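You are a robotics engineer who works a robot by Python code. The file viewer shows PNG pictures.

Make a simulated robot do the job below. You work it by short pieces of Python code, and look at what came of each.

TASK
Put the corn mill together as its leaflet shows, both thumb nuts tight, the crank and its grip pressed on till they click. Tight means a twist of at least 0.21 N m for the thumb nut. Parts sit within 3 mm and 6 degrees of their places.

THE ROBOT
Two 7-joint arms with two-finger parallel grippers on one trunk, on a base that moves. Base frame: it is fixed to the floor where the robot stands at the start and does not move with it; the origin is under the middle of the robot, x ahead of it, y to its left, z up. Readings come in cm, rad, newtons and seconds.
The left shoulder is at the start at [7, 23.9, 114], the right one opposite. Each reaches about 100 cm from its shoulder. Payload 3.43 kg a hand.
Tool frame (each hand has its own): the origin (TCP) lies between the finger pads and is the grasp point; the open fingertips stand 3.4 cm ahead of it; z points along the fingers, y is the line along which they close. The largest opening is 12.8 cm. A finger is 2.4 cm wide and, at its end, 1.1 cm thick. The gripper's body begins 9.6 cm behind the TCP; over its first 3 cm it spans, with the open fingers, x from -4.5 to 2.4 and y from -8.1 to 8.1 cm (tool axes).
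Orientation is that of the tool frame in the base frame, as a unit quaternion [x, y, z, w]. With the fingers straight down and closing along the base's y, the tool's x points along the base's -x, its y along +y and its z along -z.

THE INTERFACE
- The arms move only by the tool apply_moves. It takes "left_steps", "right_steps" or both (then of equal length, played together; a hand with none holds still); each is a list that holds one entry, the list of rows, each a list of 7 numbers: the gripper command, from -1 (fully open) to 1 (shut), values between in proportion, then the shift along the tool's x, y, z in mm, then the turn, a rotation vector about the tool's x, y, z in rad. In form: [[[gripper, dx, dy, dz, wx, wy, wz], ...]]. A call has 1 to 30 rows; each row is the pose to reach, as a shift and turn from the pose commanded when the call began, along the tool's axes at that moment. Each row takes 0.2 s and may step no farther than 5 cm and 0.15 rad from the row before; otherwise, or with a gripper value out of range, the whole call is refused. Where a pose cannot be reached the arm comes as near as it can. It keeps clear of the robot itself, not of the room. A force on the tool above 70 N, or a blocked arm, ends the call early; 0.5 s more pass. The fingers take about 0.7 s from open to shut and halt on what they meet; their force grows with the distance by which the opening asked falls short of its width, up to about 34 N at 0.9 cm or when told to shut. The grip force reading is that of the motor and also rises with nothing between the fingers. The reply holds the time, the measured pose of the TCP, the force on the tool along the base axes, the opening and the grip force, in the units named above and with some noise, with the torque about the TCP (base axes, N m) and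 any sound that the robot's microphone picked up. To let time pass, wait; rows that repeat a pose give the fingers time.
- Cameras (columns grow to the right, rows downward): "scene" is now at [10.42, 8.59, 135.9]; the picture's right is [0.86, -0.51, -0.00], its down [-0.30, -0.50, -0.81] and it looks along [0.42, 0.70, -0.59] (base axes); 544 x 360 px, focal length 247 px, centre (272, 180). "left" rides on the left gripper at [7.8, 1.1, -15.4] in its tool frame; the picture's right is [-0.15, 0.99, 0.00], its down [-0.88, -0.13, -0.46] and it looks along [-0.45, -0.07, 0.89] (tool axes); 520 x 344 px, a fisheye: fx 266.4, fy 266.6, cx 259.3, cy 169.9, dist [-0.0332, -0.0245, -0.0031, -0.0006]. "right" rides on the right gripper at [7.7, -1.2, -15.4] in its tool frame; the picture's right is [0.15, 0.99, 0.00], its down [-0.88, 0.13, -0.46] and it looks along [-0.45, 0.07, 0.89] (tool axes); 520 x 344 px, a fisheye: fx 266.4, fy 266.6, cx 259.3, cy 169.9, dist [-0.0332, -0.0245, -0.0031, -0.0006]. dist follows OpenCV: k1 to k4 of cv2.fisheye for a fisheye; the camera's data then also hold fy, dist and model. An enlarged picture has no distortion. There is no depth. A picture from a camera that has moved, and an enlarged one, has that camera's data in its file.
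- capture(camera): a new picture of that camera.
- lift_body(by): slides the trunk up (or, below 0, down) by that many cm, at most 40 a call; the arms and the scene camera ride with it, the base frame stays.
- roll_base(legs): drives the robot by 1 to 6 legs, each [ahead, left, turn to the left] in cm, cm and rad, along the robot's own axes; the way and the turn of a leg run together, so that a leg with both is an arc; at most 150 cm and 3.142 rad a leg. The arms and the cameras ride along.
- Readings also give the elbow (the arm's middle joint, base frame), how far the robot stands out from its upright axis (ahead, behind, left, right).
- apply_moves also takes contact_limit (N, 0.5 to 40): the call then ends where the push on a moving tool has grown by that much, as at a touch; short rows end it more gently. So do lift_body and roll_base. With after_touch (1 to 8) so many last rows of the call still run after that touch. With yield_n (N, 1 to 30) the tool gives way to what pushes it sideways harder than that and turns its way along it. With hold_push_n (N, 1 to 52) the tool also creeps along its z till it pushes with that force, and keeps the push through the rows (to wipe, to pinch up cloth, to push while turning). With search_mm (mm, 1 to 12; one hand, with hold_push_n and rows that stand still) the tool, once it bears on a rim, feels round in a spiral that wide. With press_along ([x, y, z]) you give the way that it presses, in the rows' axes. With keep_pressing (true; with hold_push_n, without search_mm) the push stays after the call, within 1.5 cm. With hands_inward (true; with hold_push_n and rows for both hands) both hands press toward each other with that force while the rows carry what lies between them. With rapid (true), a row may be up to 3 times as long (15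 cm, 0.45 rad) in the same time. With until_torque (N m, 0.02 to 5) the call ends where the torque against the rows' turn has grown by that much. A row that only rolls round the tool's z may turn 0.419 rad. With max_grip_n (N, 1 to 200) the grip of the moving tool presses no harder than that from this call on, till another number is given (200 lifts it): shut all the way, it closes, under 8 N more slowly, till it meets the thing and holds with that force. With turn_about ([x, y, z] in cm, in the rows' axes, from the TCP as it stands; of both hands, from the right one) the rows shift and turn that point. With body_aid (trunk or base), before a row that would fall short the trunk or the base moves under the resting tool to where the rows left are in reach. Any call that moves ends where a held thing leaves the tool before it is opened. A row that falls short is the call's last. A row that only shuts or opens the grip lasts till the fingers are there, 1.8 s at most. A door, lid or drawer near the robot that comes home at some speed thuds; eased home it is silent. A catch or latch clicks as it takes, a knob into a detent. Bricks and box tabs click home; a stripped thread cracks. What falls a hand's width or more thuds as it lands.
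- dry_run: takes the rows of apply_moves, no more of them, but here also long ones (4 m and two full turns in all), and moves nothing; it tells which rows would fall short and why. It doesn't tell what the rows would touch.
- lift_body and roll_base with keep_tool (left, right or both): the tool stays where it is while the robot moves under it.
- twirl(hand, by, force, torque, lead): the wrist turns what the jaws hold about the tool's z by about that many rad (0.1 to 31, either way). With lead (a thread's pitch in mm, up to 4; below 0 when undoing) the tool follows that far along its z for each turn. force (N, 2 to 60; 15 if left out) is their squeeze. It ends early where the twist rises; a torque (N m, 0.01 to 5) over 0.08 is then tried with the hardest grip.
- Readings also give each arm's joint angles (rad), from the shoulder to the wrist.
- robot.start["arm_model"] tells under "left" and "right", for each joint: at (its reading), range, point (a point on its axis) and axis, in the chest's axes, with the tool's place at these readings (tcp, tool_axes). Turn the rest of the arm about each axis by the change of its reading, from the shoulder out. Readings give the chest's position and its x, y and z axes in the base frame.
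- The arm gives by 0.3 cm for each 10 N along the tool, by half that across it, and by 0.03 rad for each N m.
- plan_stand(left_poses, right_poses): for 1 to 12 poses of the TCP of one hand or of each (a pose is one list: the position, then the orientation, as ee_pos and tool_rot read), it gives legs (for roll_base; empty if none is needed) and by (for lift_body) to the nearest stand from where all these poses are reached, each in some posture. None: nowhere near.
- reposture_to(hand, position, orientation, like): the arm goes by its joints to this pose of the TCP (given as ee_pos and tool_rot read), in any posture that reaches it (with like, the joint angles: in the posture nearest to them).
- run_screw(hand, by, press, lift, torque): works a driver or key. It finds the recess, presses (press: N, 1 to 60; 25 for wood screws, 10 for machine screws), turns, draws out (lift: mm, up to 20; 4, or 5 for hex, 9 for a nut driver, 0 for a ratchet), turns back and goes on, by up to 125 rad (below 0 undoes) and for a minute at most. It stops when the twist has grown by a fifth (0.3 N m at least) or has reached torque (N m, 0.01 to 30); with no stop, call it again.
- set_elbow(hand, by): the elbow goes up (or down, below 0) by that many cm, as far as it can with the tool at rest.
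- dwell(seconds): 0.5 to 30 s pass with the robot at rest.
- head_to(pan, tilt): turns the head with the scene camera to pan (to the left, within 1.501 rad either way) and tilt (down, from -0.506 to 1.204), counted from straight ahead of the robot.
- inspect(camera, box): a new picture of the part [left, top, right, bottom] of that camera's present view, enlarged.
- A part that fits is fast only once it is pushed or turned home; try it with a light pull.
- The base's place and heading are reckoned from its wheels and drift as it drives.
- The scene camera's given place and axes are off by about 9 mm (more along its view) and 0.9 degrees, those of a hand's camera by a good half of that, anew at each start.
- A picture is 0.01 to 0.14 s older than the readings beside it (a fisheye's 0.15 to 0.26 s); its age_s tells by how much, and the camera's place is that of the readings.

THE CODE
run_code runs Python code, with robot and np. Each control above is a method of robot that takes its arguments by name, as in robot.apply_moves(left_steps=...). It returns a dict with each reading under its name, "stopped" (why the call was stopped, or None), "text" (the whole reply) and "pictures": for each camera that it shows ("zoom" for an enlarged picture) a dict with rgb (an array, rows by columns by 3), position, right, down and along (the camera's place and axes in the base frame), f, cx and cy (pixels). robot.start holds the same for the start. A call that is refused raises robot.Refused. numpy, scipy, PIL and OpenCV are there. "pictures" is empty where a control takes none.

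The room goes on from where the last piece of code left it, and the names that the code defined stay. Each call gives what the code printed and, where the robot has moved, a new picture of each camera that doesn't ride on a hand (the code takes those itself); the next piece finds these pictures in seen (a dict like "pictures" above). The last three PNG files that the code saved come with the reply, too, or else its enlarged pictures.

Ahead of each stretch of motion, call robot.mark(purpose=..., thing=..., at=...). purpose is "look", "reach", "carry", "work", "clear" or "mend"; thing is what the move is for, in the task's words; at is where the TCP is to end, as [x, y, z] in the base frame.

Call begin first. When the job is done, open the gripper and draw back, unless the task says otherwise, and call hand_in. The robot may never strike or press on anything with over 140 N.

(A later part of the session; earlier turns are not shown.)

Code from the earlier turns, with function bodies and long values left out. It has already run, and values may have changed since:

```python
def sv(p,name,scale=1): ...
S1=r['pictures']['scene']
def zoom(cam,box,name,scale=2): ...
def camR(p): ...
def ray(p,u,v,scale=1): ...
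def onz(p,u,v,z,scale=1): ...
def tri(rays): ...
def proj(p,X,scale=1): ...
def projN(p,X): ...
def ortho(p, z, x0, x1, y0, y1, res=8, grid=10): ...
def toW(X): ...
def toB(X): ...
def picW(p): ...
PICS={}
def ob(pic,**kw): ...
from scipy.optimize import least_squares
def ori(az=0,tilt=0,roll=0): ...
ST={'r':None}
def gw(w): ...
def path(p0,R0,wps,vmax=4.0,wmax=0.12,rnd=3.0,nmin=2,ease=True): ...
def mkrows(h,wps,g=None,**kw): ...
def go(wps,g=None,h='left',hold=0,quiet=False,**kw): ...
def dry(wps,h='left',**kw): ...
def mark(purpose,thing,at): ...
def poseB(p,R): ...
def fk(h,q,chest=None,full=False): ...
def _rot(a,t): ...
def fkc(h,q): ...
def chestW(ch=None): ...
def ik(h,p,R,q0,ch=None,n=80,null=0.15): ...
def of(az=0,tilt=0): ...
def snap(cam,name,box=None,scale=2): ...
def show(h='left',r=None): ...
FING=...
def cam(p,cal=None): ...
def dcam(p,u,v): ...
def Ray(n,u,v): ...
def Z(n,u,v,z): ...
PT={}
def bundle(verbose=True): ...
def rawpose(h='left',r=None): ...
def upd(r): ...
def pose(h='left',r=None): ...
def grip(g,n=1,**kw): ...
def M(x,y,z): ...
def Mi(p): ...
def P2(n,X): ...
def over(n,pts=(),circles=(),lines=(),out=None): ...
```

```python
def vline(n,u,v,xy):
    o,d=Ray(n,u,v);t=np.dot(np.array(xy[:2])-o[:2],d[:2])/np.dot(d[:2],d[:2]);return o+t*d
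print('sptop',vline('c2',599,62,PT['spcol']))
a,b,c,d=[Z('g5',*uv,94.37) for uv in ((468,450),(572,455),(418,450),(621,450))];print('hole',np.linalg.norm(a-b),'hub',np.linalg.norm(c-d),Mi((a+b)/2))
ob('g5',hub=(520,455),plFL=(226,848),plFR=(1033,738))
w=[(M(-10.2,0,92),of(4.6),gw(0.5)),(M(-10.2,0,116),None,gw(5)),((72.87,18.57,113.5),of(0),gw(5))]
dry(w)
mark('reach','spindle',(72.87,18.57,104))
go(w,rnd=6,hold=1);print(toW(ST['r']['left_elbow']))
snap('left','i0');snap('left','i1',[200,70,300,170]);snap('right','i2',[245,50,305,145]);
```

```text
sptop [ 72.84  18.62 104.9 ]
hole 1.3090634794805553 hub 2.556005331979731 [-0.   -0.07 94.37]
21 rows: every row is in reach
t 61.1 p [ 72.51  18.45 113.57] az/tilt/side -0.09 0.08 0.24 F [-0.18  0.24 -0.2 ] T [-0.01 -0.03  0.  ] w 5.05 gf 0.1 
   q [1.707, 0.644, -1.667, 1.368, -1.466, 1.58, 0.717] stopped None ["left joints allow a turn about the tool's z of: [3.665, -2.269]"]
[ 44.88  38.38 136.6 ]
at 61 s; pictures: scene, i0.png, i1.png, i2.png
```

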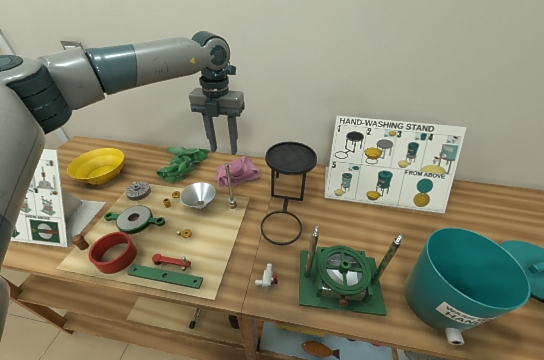

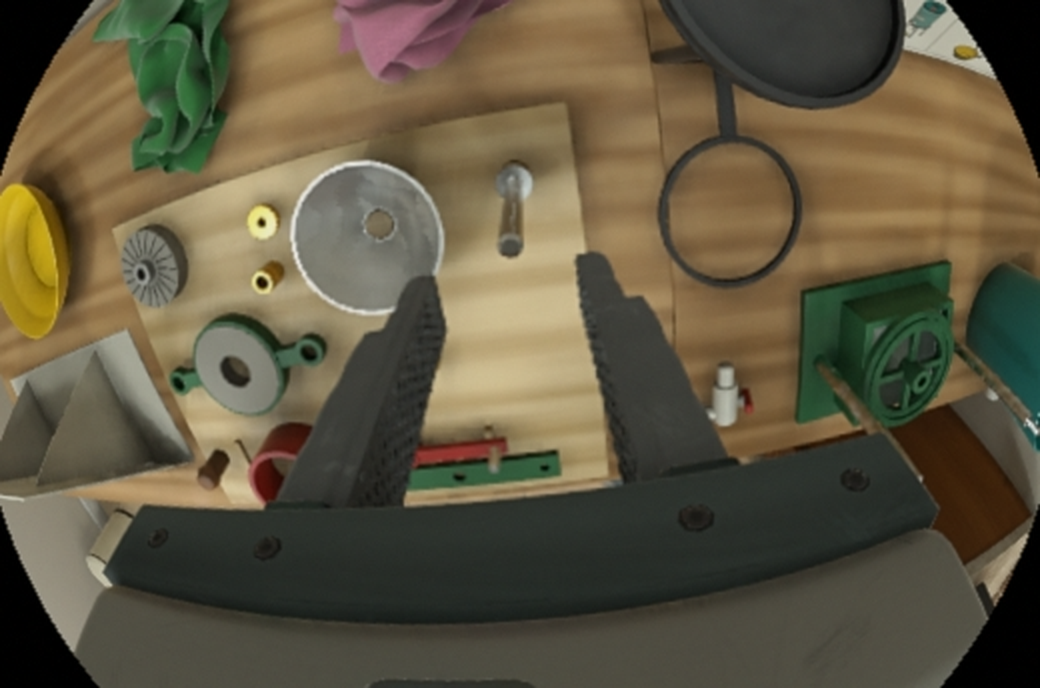

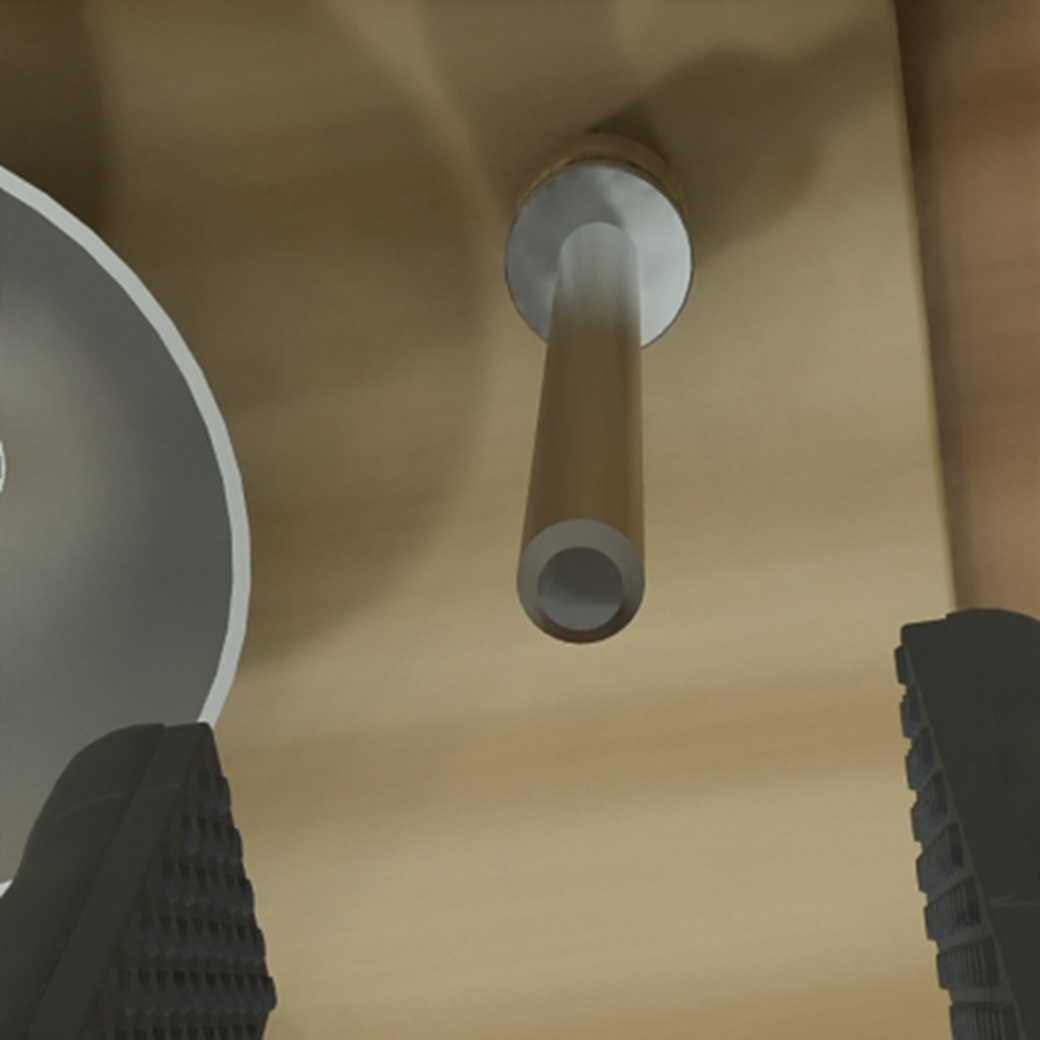

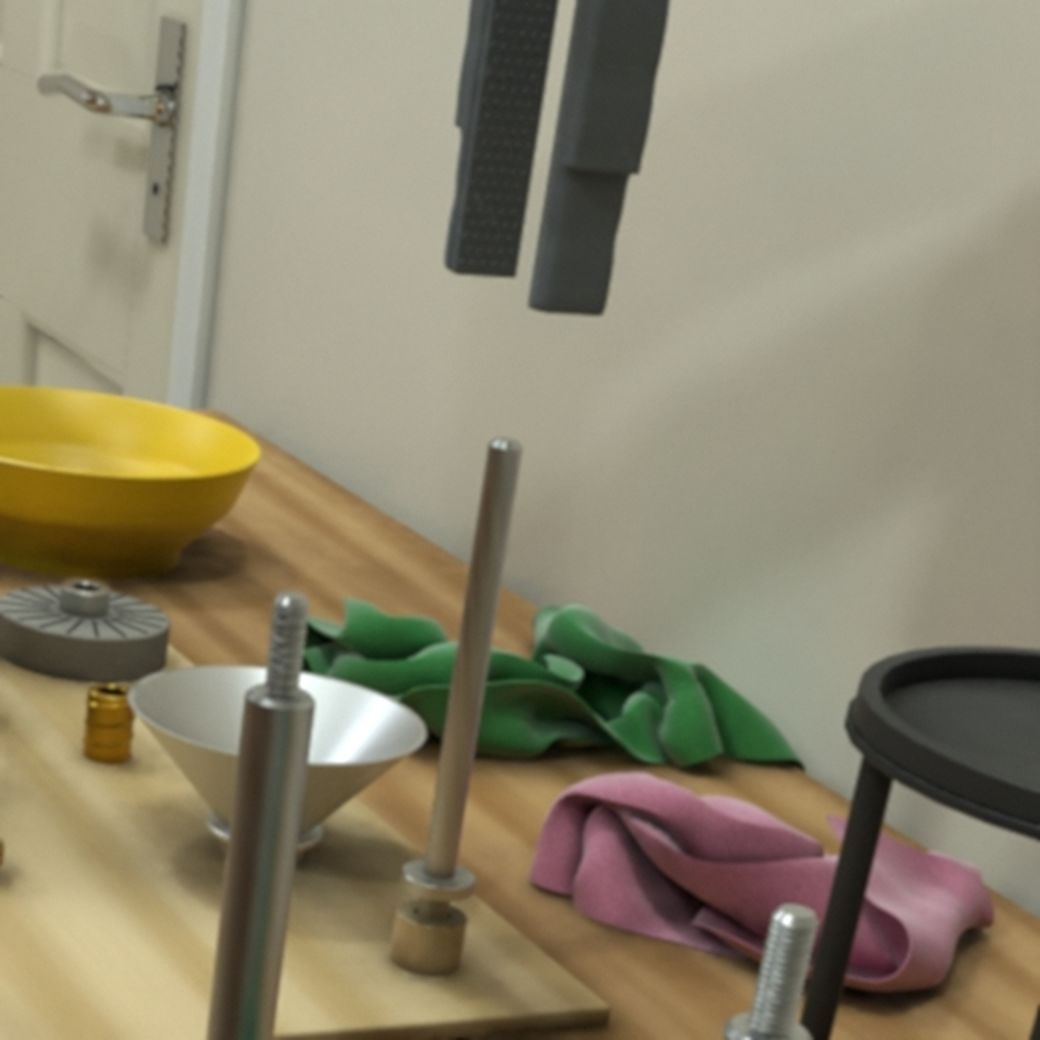

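```python
from scipy.ndimage import map_coordinates,gaussian_filter1d
def circ(n,c,r,tol=0.15,sign=0,arc=None,draw=None,it=3):
    """fit a level circle at height c[2]; returns centre, radius, inliers"""
    im=PICS[n]['rgb'].astype(float);c=np.array(c,float)
    t=np.radians(np.linspace(*(arc or (0,357.5)),144));U=np.stack([np.cos(t),np.sin(t),0*t],1)
    for k in range(it):
        s=np.linspace(-tol,tol,41);X=c+(r+s)[None,:,None]*U[:,None,:]
        uv=(P2(n,X.reshape(-1,3))+.5)/2-.5
        val=np.stack([map_coordinates(im[...,ch],[uv[:,1],uv[:,0]],order=3,mode='nearest') for ch in range(3)],1).reshape(len(t),len(s),3)
        g=gaussian_filter1d(val,1.2,axis=1,order=1);g=np.linalg.norm(g,axis=2) if sign==0 else sign*g.sum(2)
        j=g[:,2:-2].argmax(1)+2;st=g[np.arange(len(t)),j];E=X[np.arange(len(t)),j][:,:2];ok=st>0.25*np.median(st)
        f=least_squares(lambda x:np.linalg.norm(E[ok]-x[:2],axis=1)-x[2],[c[0],c[1],r],loss='cauchy',f_scale=0.015)
        c[:2]=f.x[:2];r=f.x[2];tol=max(tol*0.6,0.06)
    return c,round(float(r),3),int((abs(f.fun)<0.025).sum())
np.set_printoptions(precision=3,suppress=True)
ct=circ('i1',Z('i1',581,581,104.72),0.55);cc=circ('i1',Z('i1',599,261,89.2),1.3);print(ct,cc)
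print('top',tri([Ray('i1',580,588),Ray('i2',505,440),Ray('c2',599,62)]))
print('collar bottom z',vline('i2',438,886,cc[0]),'holder top',vline('i2',431,914,cc[0]))
snap('left','i3',[115,65,235,175],0)
hz=[(z,circ('i3',Z('i0',367,237,z),5.8,0.5),circ('d3',Z('d3',257,296,z),5.8,0.5)) for z in (90.5,91,91.5)]
for h_ in hz: print(h_)
over('i3',circles=[hz[1][1][:2]]);over('i1',circles=[ct[:2],cc[:2]])
FING+=[('i1',(211,721),(1,-1),5.03),('i1',(900,625),(1,1),5.03)]
ob('i1',sptop=(580,588),spcol=(599,261));ob('i2',sptop=(505,440),pLtip=(291,597),pRtip=(796,913),burr=(86,585))
```

```text
(array([ 72.722,  18.508, 104.72 ]), 0.604, 128) (array([72.853, 18.548, 89.2  ]), 1.377, 102)
top (array([ 72.77 ,  18.513, 105.118]), [0.02, 0.12, 0.12])
collar bottom z [72.967 18.482 88.919] holder top [72.884 18.53  87.781]
(90.5, (array([70.813, 30.218, 90.5  ]), 6.013, 65), (array([71.538, 29.723, 90.5  ]), 6.005, 64))
(91, (array([70.857, 30.172, 91.   ]), 5.802, 126), (array([71.332, 29.931, 91.   ]), 5.934, 68))
(91.5, (array([70.976, 29.994, 91.5  ]), 5.724, 126), (array([71.173, 30.038, 91.5  ]), 5.863, 71))
at 61 s; pictures: i3.png, i1.png
```

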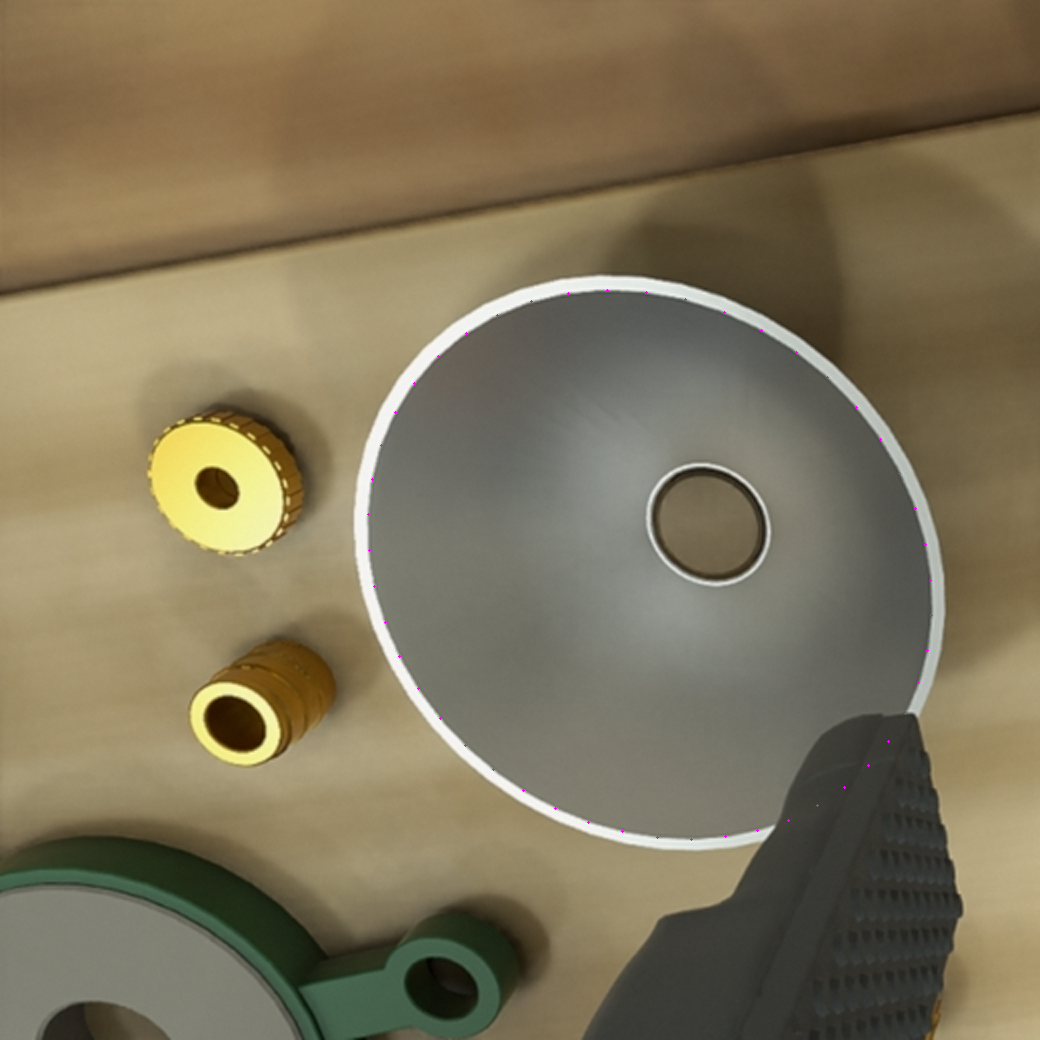

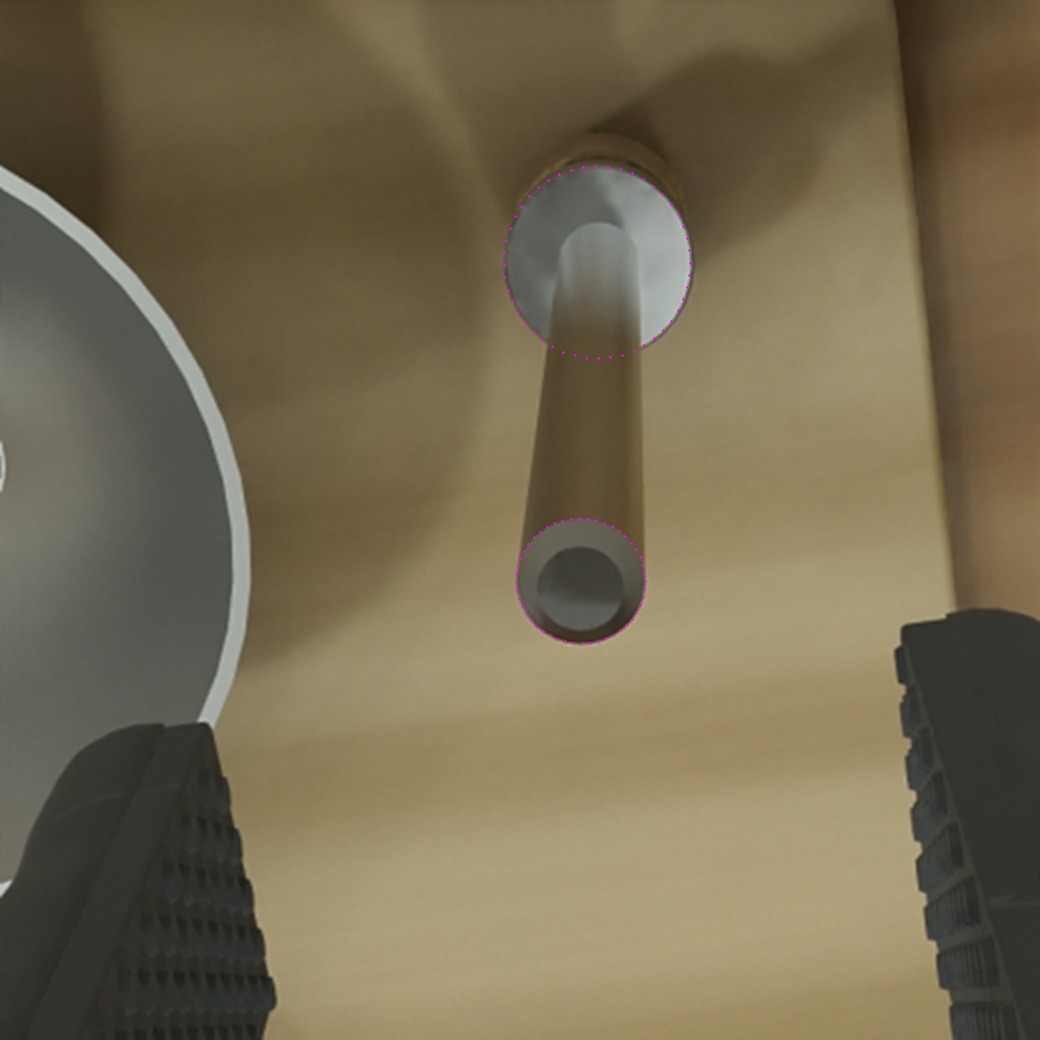

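```python
ob('i3',nut2=(217,488),worm=(235,723),earR=(441,986))
go([((72.78,18.52,110),of(0)),((72.78,18.52,103),None)],g=gw(3.5),vmax=2.5,hold=1)
grip(1,max_grip_n=200)
snap('left','j1',[195,75,315,215]);snap('right','j2',[245,50,305,145]);
```

```text
t 62.9 p [ 73.071  18.581 102.996] az/tilt/side -0.04 -0.12 0.03 F [-0.6 -0.2  0.7] T [-0.034  0.012  0.02 ] w 3.65 gf 0.1 
   q [1.574, 0.63, -1.723, 1.34, -1.532, 1.422, 0.705] stopped None ["left joints allow a turn about the tool's z of: [3.665, -2.269]"]
t 63.5 p [ 73.065  18.558 102.995] az/tilt/side -0.05 -0.17 0.11 F [-0.2  0.6  0.3] T [0.038 0.016 0.   ] w 1.14 gf 33.7 
   q [1.574, 0.63, -1.723, 1.34, -1.532, 1.424, 0.705] stopped None ["left joints allow a turn about the tool's z of: [3.665, -2.269]"]
at 64 s; pictures: scene, j1.png, j2.png
```

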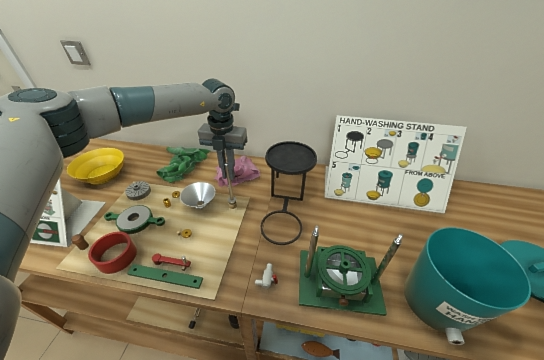

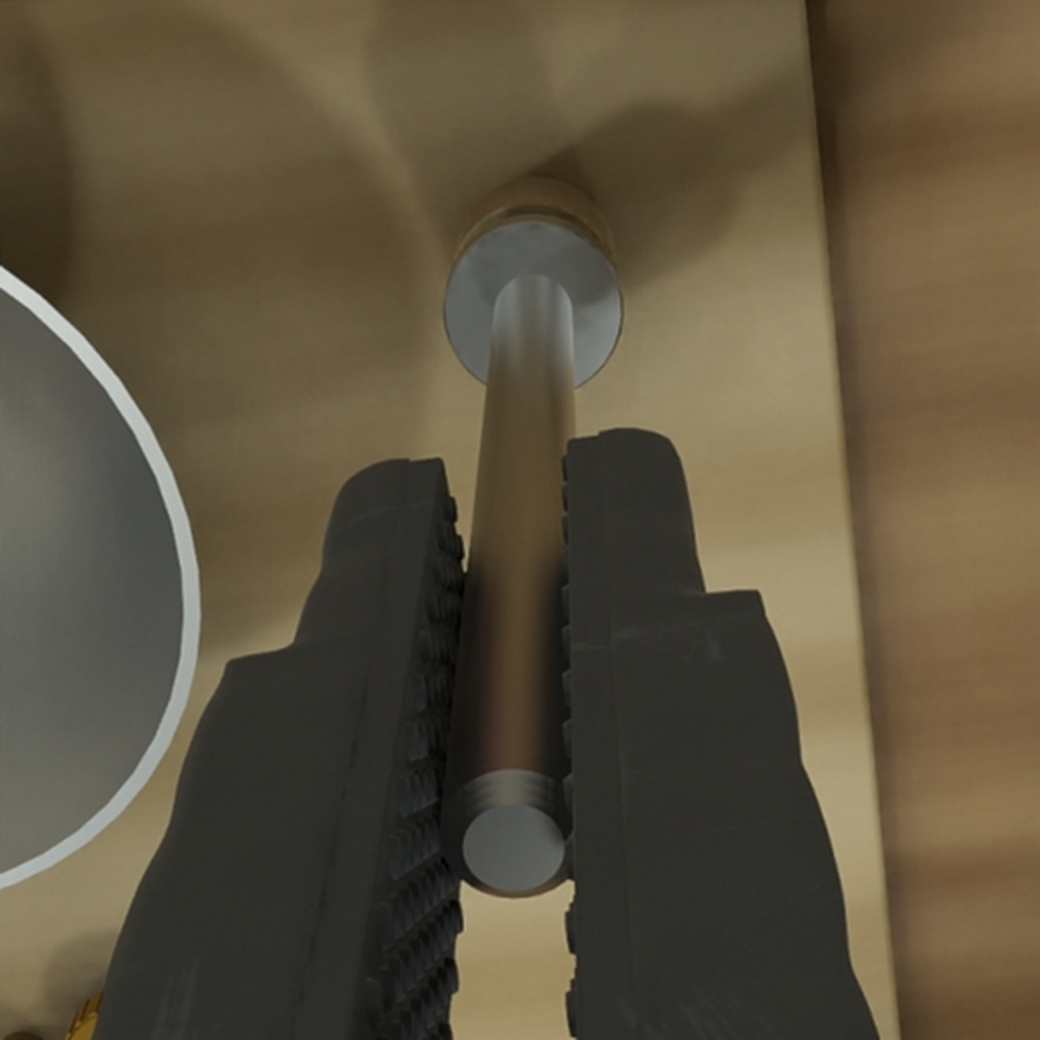

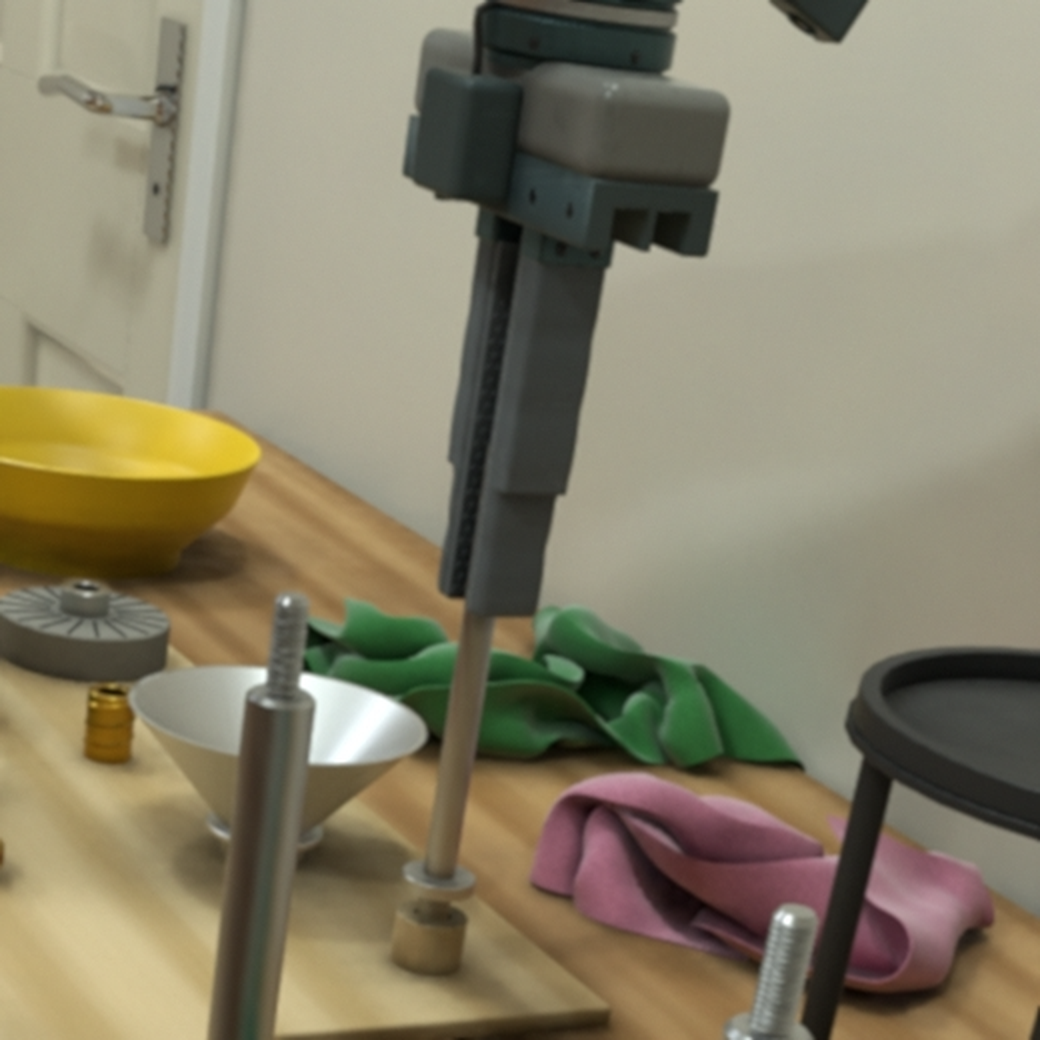

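```python
def inT(X,n=None):
    p,R=PICS[n]['tool'] if n else pose();return R.T@(np.array(X)-p)
cc=circ('j1',Z('j1',533,313,89.2),1.38);print(cc,inT(cc[0]),inT(Z('j1',514,849,105.05)))
FING+=[('j1',(442,457),(1,-1),1.2),('j1',(568,439),(1,1),1.2)]
p0=pose()[0]
mark('carry','spindle',M(0.2,0,108.5))
go([(p0+[0,0,3.5],None)],vmax=1.5,quiet=True)
w=[(p0+[-1,0,11],None),((63,-12,114.5),of(3)),(M(6,0,114),of(4.6)),(M(0.2,0,114),None),(M(0.2,0,112.8),None)]
go(w,rnd=5,hold=2,vmax=3.5)
snap('left','k1',[195,45,315,185]);snap('right','k2',[240,135,295,195]);snap('scene','k3',[320,240,380,290]);
```

```text
(array([72.856, 18.65 , 89.2  ]), 1.375, 88) [-0.169 -0.065 13.796] [-0.266 -0.016 -2.054]
t 68.9 p [ 52.945 -19.05  112.677] az/tilt/side 4.78 -0.06 -0.05 F [ 0.56 -0.08 -2.1 ] T [-0.002 -0.014  0.   ] w 1.14 gf 33.9 
   q [1.744, 0.072, -1.653, 1.714, -1.414, 1.475, 1.712] stopped None ["left joints allow a turn about the tool's z of: [4.712, -1.745]"]
at 69 s; pictures: scene, k1.png, k2.png, k3.png
```

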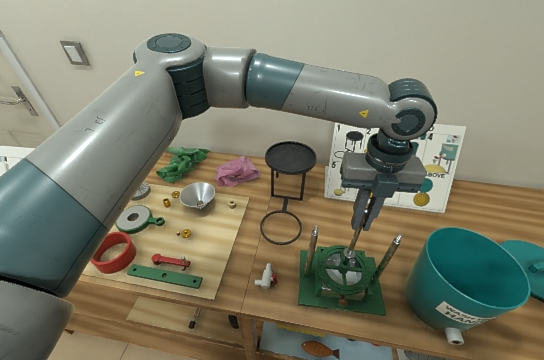

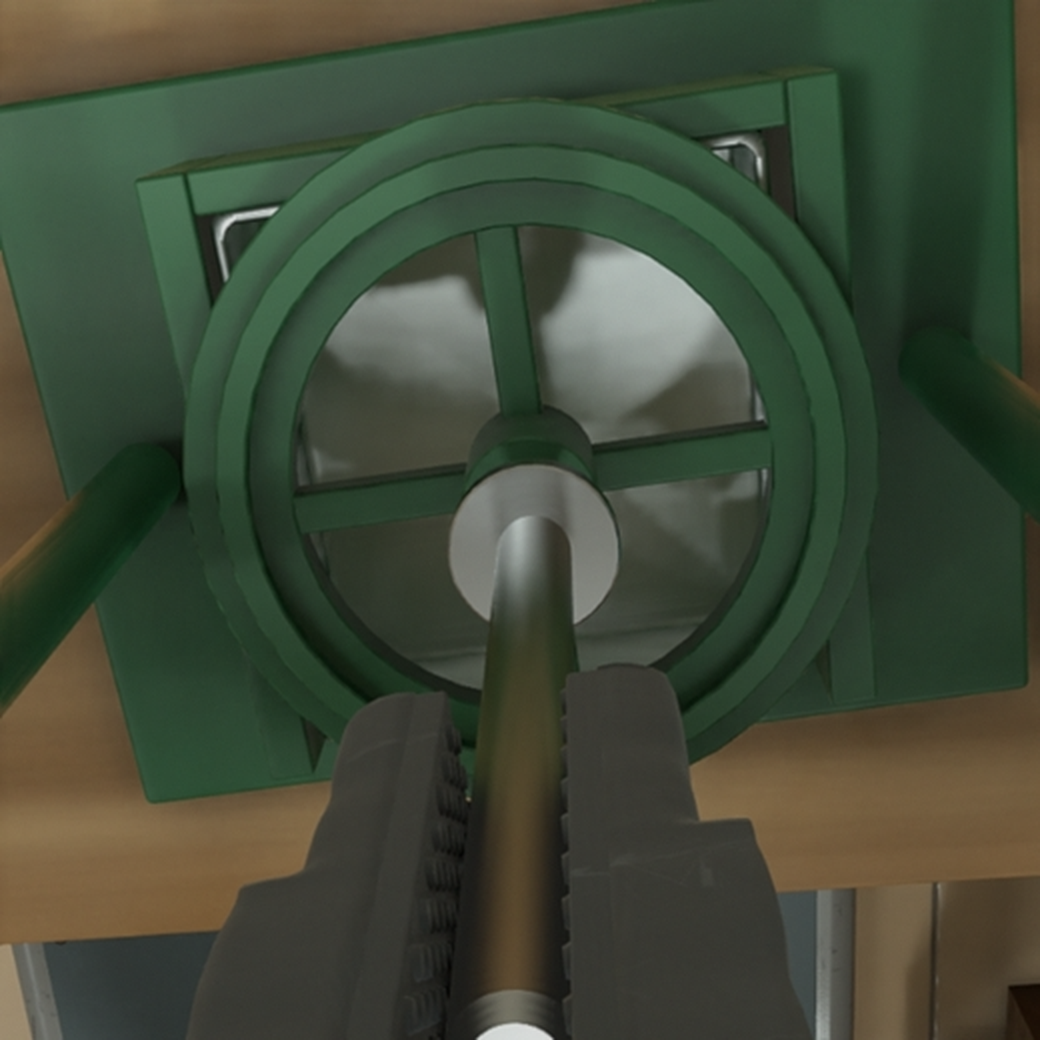

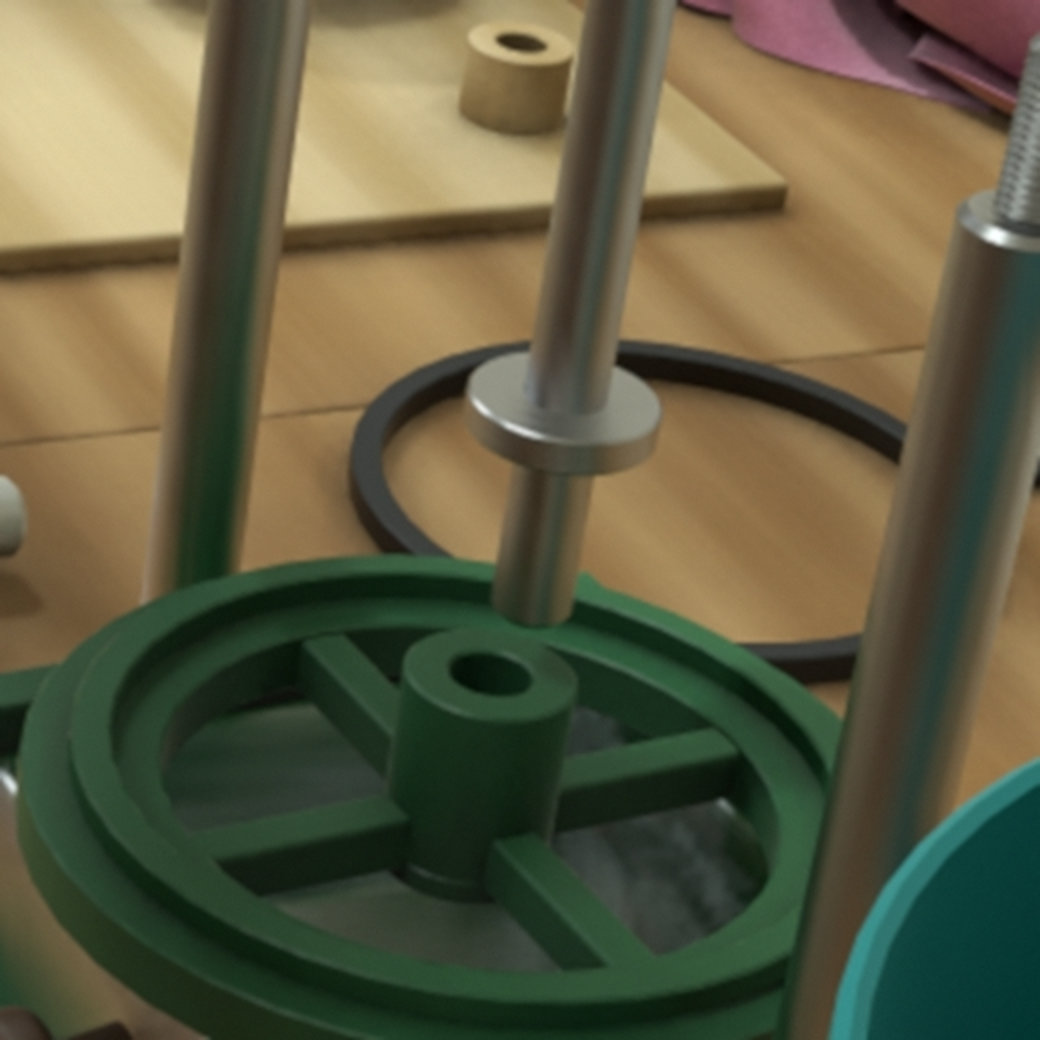

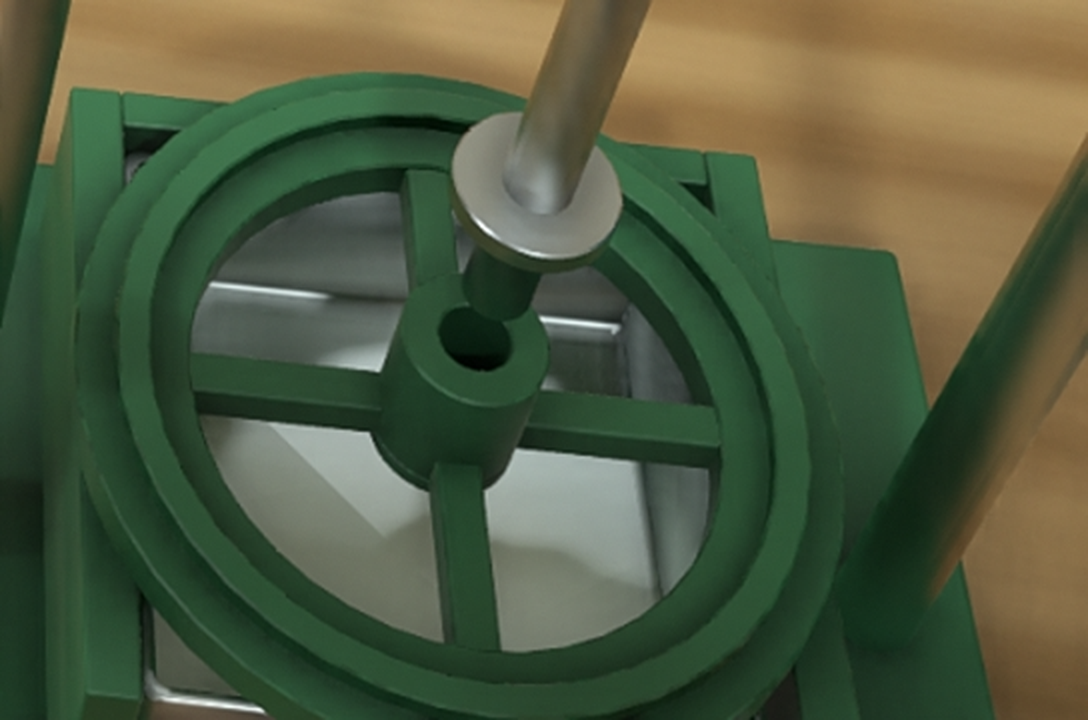

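```python
def off2(views,X):
    """views: (pic, part uv, target uv); horizontal offset part - target from bearings only"""
    A=[];b=[]
    for n,a,t in views:
        o,da=Ray(n,*a);_,dt=Ray(n,*t);D=np.linalg.norm(np.array(X[:2])-o[:2])
        aa=np.arctan2(da[1],da[0]);at=np.arctan2(dt[1],dt[0]);A.append([-np.sin(at),np.cos(at)]);b.append((aa-at)*D)
    return (np.linalg.lstsq(np.array(A),np.array(b),rcond=None)[0],np.array(b),np.array(A))
print('foot',off2([('k2',(533,603),(490,673)),('k3',(496,290),(475,337))],PT['hub'])[:2])
print('collar',off2([('k2',(564,402),(490,673)),('k3',(537,185),(475,337))],PT['hub'])[:2])
print('upper',off2([('k2',(629,10),(490,673)),('k3',(604,10),(475,337))],PT['hub'])[:2])
print(tri([Ray('k2',490,673),Ray('k3',475,337)]),tri([Ray('k2',564,402),Ray('k3',537,185)]),tri([Ray('k2',533,603),Ray('k3',496,290)]))
zc=pose()[0][2]-13.8
cc=circ('k1',Z('k1',534,551,zc),1.38);print('collar',cc,inT(cc[0]))
for z in (92.0,92.3):print('ring',circ('k1',Z('k1',532,470,z),4.6,0.3,arc=(-150,150)))
print([Mi(Z('k1',*a)) for a in ((136,181,91.33),(837,71,91.33),(146,803,86.12),(1028,686,86.12))])
```

```text
foot (array([ 0.413, -0.183]), array([-0.449, -0.04 ]))
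collar (array([ 0.367, -0.166]), array([-0.4  , -0.039]))
upper (array([ 0.35, -0.14]), array([-0.372, -0.019]))
(array([ 52.503, -18.857,  94.482]), [0.07, 0.07]) (array([ 52.831, -19.005,  98.996]), [0.13, 0.13]) (array([ 52.857, -19.009,  95.671]), [0.16, 0.16])
collar (array([ 52.772, -19.04 ,  98.877]), 1.375, 115) [-0.159 -0.036 13.8  ]
ring (array([ 52.496, -18.908,  92.   ]), 4.586, 98)
ring (array([ 52.562, -18.916,  92.3  ]), 4.547, 97)
[array([ 6.203,  6.451, 91.33 ]), array([ 6.216, -6.589, 91.33 ]), array([-8.013, 10.886, 86.12 ]), array([ -8.013, -10.954,  86.12 ])]
at 69 s; pictures: none, as the robot has not moved
```

```python
def rel(d,R=None,**kw):
    p,R0=pose();return go([(p+np.array(d,float),R)],**kw)
rel((-0.38,0.17,-0.75),nmin=3,hold=1)
snap('right','k4',[240,135,295,195]);snap('scene','k5',[320,240,380,290]);
```

```text
t 69.8 p [ 52.517 -18.934 111.973] az/tilt/side 4.73 0.03 -0.11 F [ 0.9  0.3 -1.7] T [-0.032 -0.024 -0.01 ] w 1.14 gf 34.0 
   q [1.733, 0.075, -1.66, 1.73, -1.426, 1.466, 1.723] stopped None ["left joints allow a turn about the tool's z of: [4.712, -1.745]"]
at 70 s; pictures: scene, k4.png, k5.png
```

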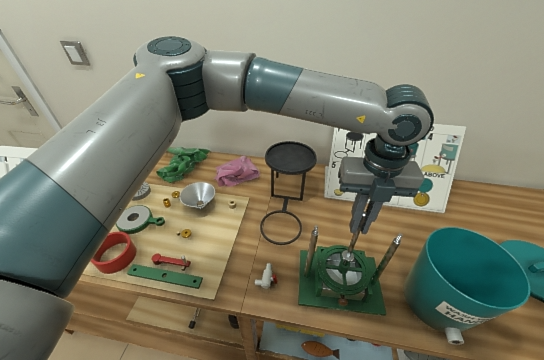

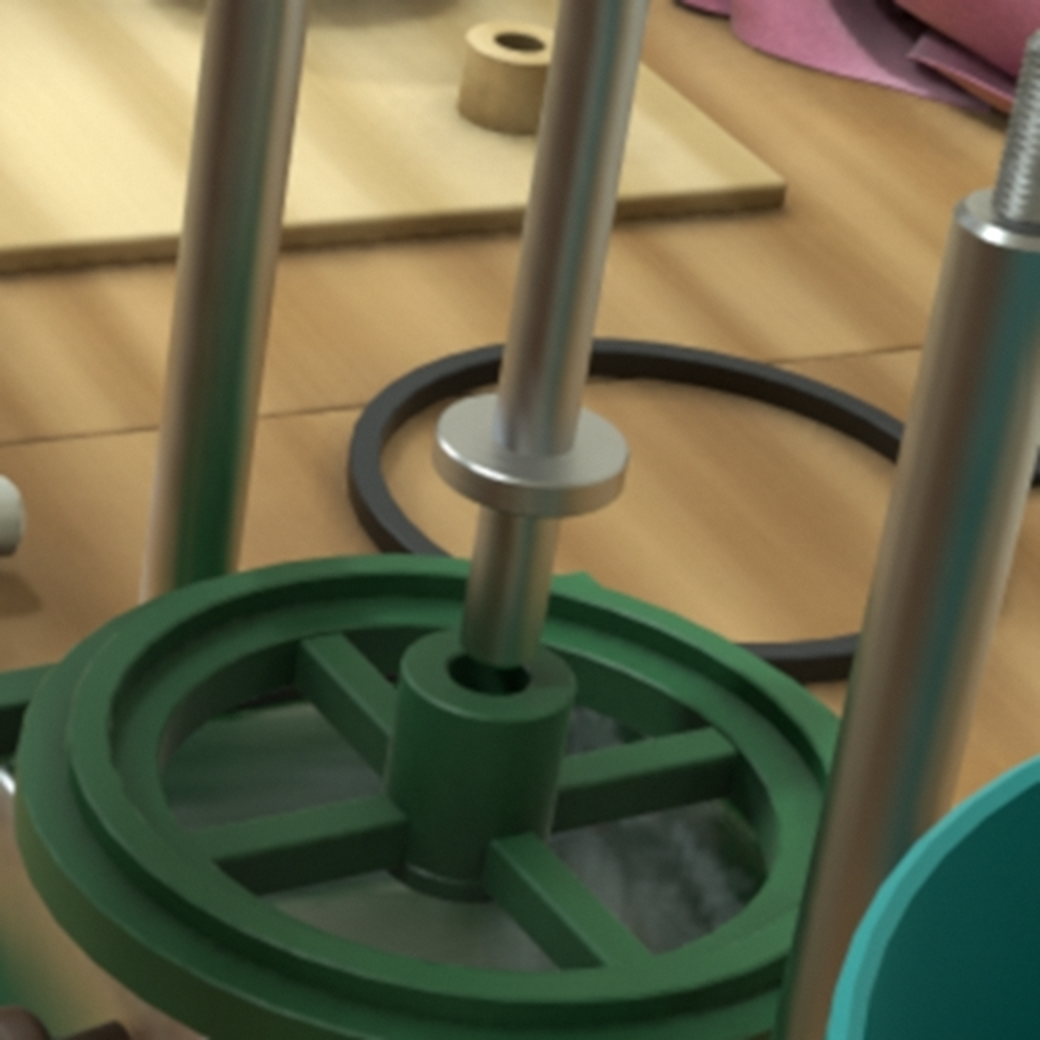

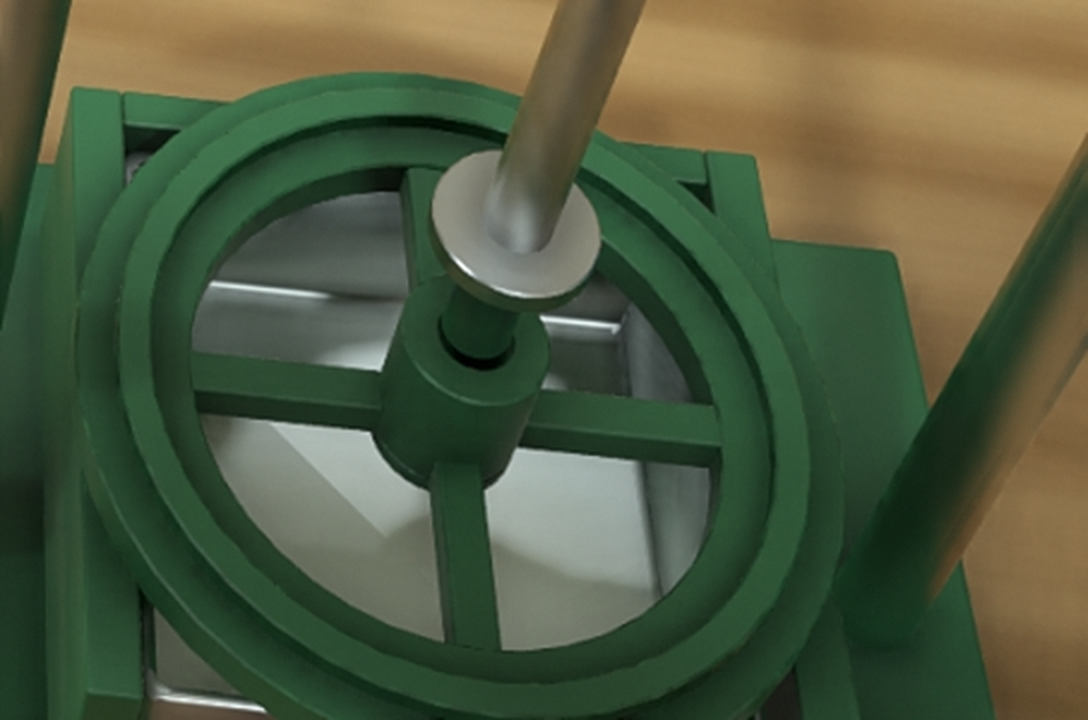

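```python
o1=off2([('k4',(501,643),(488,672)),('k5',(479,327),(476,337))],PT['hub'])[0];o2=off2([('k4',(532,443),(488,672)),('k5',(517,223),(476,337))],PT['hub'])[0];print(o1,o2)
o=(o1+o2)/2;p=pose()[0]
go([(p+[-o[0],-o[1],-0.15],None),(p+[-o[0],-o[1],-4.0],None)],vmax=0.25,ease=False,rnd=0,contact_limit=4)
snap('right','k6',[240,135,295,195]);snap('scene','k7',[320,240,380,290]);
```

```text
[ 0.121 -0.027] [0.105 0.019]
t 73.4 p [ 52.436 -18.921 108.974] az/tilt/side 4.77 0.18 -0.09 F [ 1.28  0.96 -2.1 ] T [-0.052 -0.164  0.02 ] w 1.14 gf 33.6 
   q [1.693, 0.072, -1.693, 1.738, -1.473, 1.436, 1.737] stopped stopped in row 15 (left hand): the force on the tool changed by as much as was asked; the commanded pose now lies on the row's line, as far along as the tool got ["left joints allow a turn about the tool's z of: [4.712, -1.222]", "stopped in row 15 (left hand): the force on the tool changed by as much as was asked; the commanded pose now lies on the row's line, as far along as the tool got"]
at 73 s; pictures: scene, k6.png, k7.png
```

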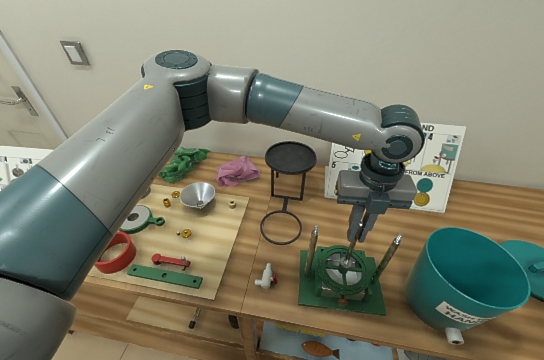

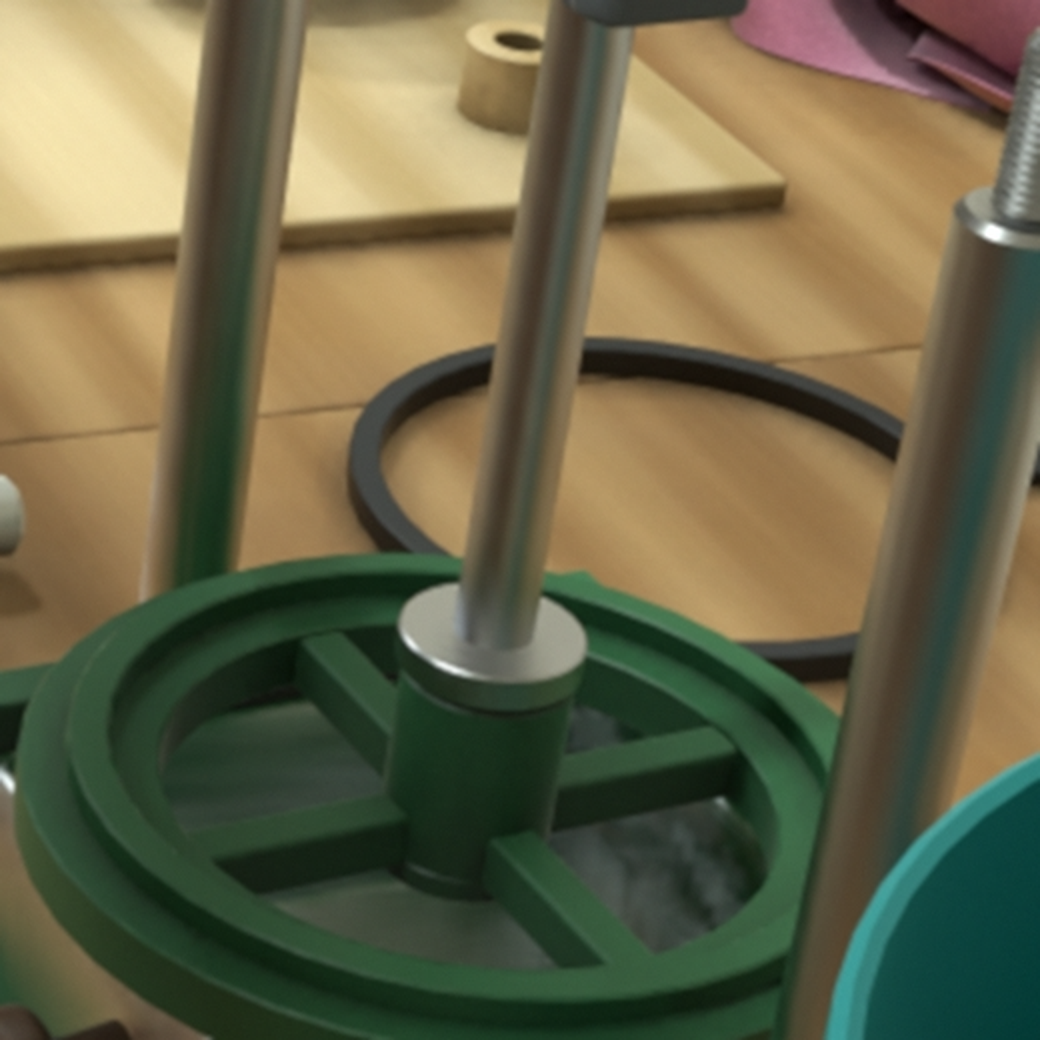

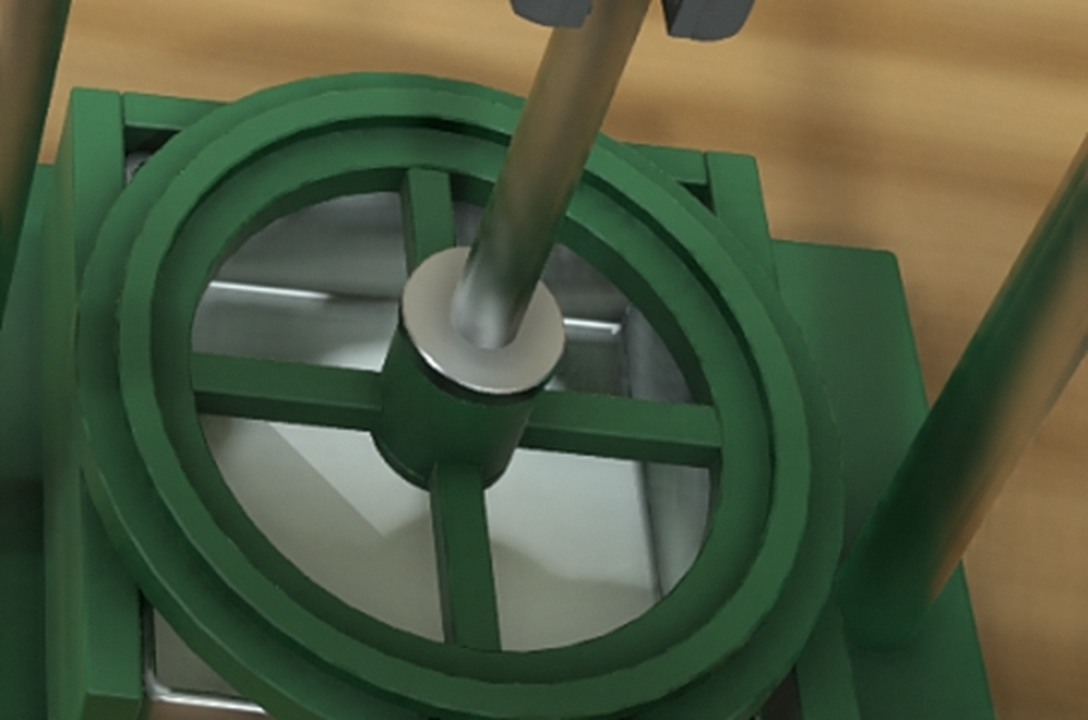

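```python
PICS['S1']=picW(S1);PICS['S1']['cam']='scene';PICS['S1']['stand']=0
print('leaflet top right',tri([Ray('d0',120,211),Ray('S1',467,217),Ray('a0',104,174)]),'bottom right',Z('c3',144,397,85.1))
for z in (87.8,88.0,88.2): print(z,circ('d2',(72.33,55.42,z),4.3,0.3),circ('a5',(72.33,55.42,z),4.3,0.3))
mark('clear','spindle',M(0,0,117))
grip(gw(4))
def tcp_for(xy,ztip,zc,az,tilt):
    """tip centre at height ztip; the pads' middle line meets the upright axis xy at height zc"""
    R=of(az,tilt);a=R[:,2];z=ztip-3.4*a[2];return np.array([xy[0],xy[1],zc])+a*(z-zc)/a[2],R
pg,Rg=tcp_for((72.33,55.42),86.4,87.2,20,23);print(pg)
for az in (5,20,35):
    pp,RR=tcp_for((72.33,55.42),86.4,87.2,az,23);q=ik('left',pp,RR,ST['r']['left_joint angles']);print(az,q[:3],fk('left',q[0],None,True)[2][3:6])
snap('right','k8',[225,100,325,200]);
```

```text
leaflet top right (array([ 61.527,  64.591, 111.318]), [0.06, 0.14, 0.09]) bottom right [46.799 63.815 85.1  ]
87.8 (array([72.28 , 55.423, 87.8  ]), 4.157, 102) (array([72.27 , 55.372, 87.8  ]), 4.195, 84)
88.0 (array([72.209, 55.366, 88.   ]), 4.139, 102) (array([72.023, 55.147, 88.   ]), 4.177, 87)
88.2 (array([72.326, 55.363, 88.2  ]), 4.29, 48) (array([72.2  , 55.324, 88.2  ]), 4.446, 44)
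t 73.9 p [ 52.279 -18.824 108.882] az/tilt/side 4.69 0.20 -0.07 F [ 0.96 -0.78  0.4 ] T [ 0.034 -0.012 -0.03 ] w 4.04 gf 0.1 
   q [1.695, 0.072, -1.693, 1.74, -1.475, 1.436, 1.738] stopped None ["left joints allow a turn about the tool's z of: [4.712, -1.222]"]
[71.401 55.082 89.53 ]
5 (array([ 1.078,  1.055, -1.343,  1.041, -1.702,  0.874,  0.076]), 4.368096165781039e-14, 1.0063116936360128) [[ 30.154  50.429 121.37 ]
 [ 40.269  53.949 117.92 ]
 [ 62.153  54.526 111.243]]
20 (array([ 1.113,  1.048, -1.407,  1.102, -1.859,  0.897,  0.493]), 3.199795893897476e-14, 1.003018963997963) [[ 30.661  50.252 121.827]
 [ 40.967  53.001 118.247]
 [ 62.73   51.925 111.243]]
35 (array([ 1.163,  1.019, -1.484,  1.117, -1.963,  0.957,  0.858]), 4.5070268553647076e-14, 0.8991914598447224) [[ 32.005  49.518 122.291]
 [ 42.399  51.742 118.602]
 [ 63.961  49.561 111.243]]
at 74 s; pictures: scene, k8.png
```

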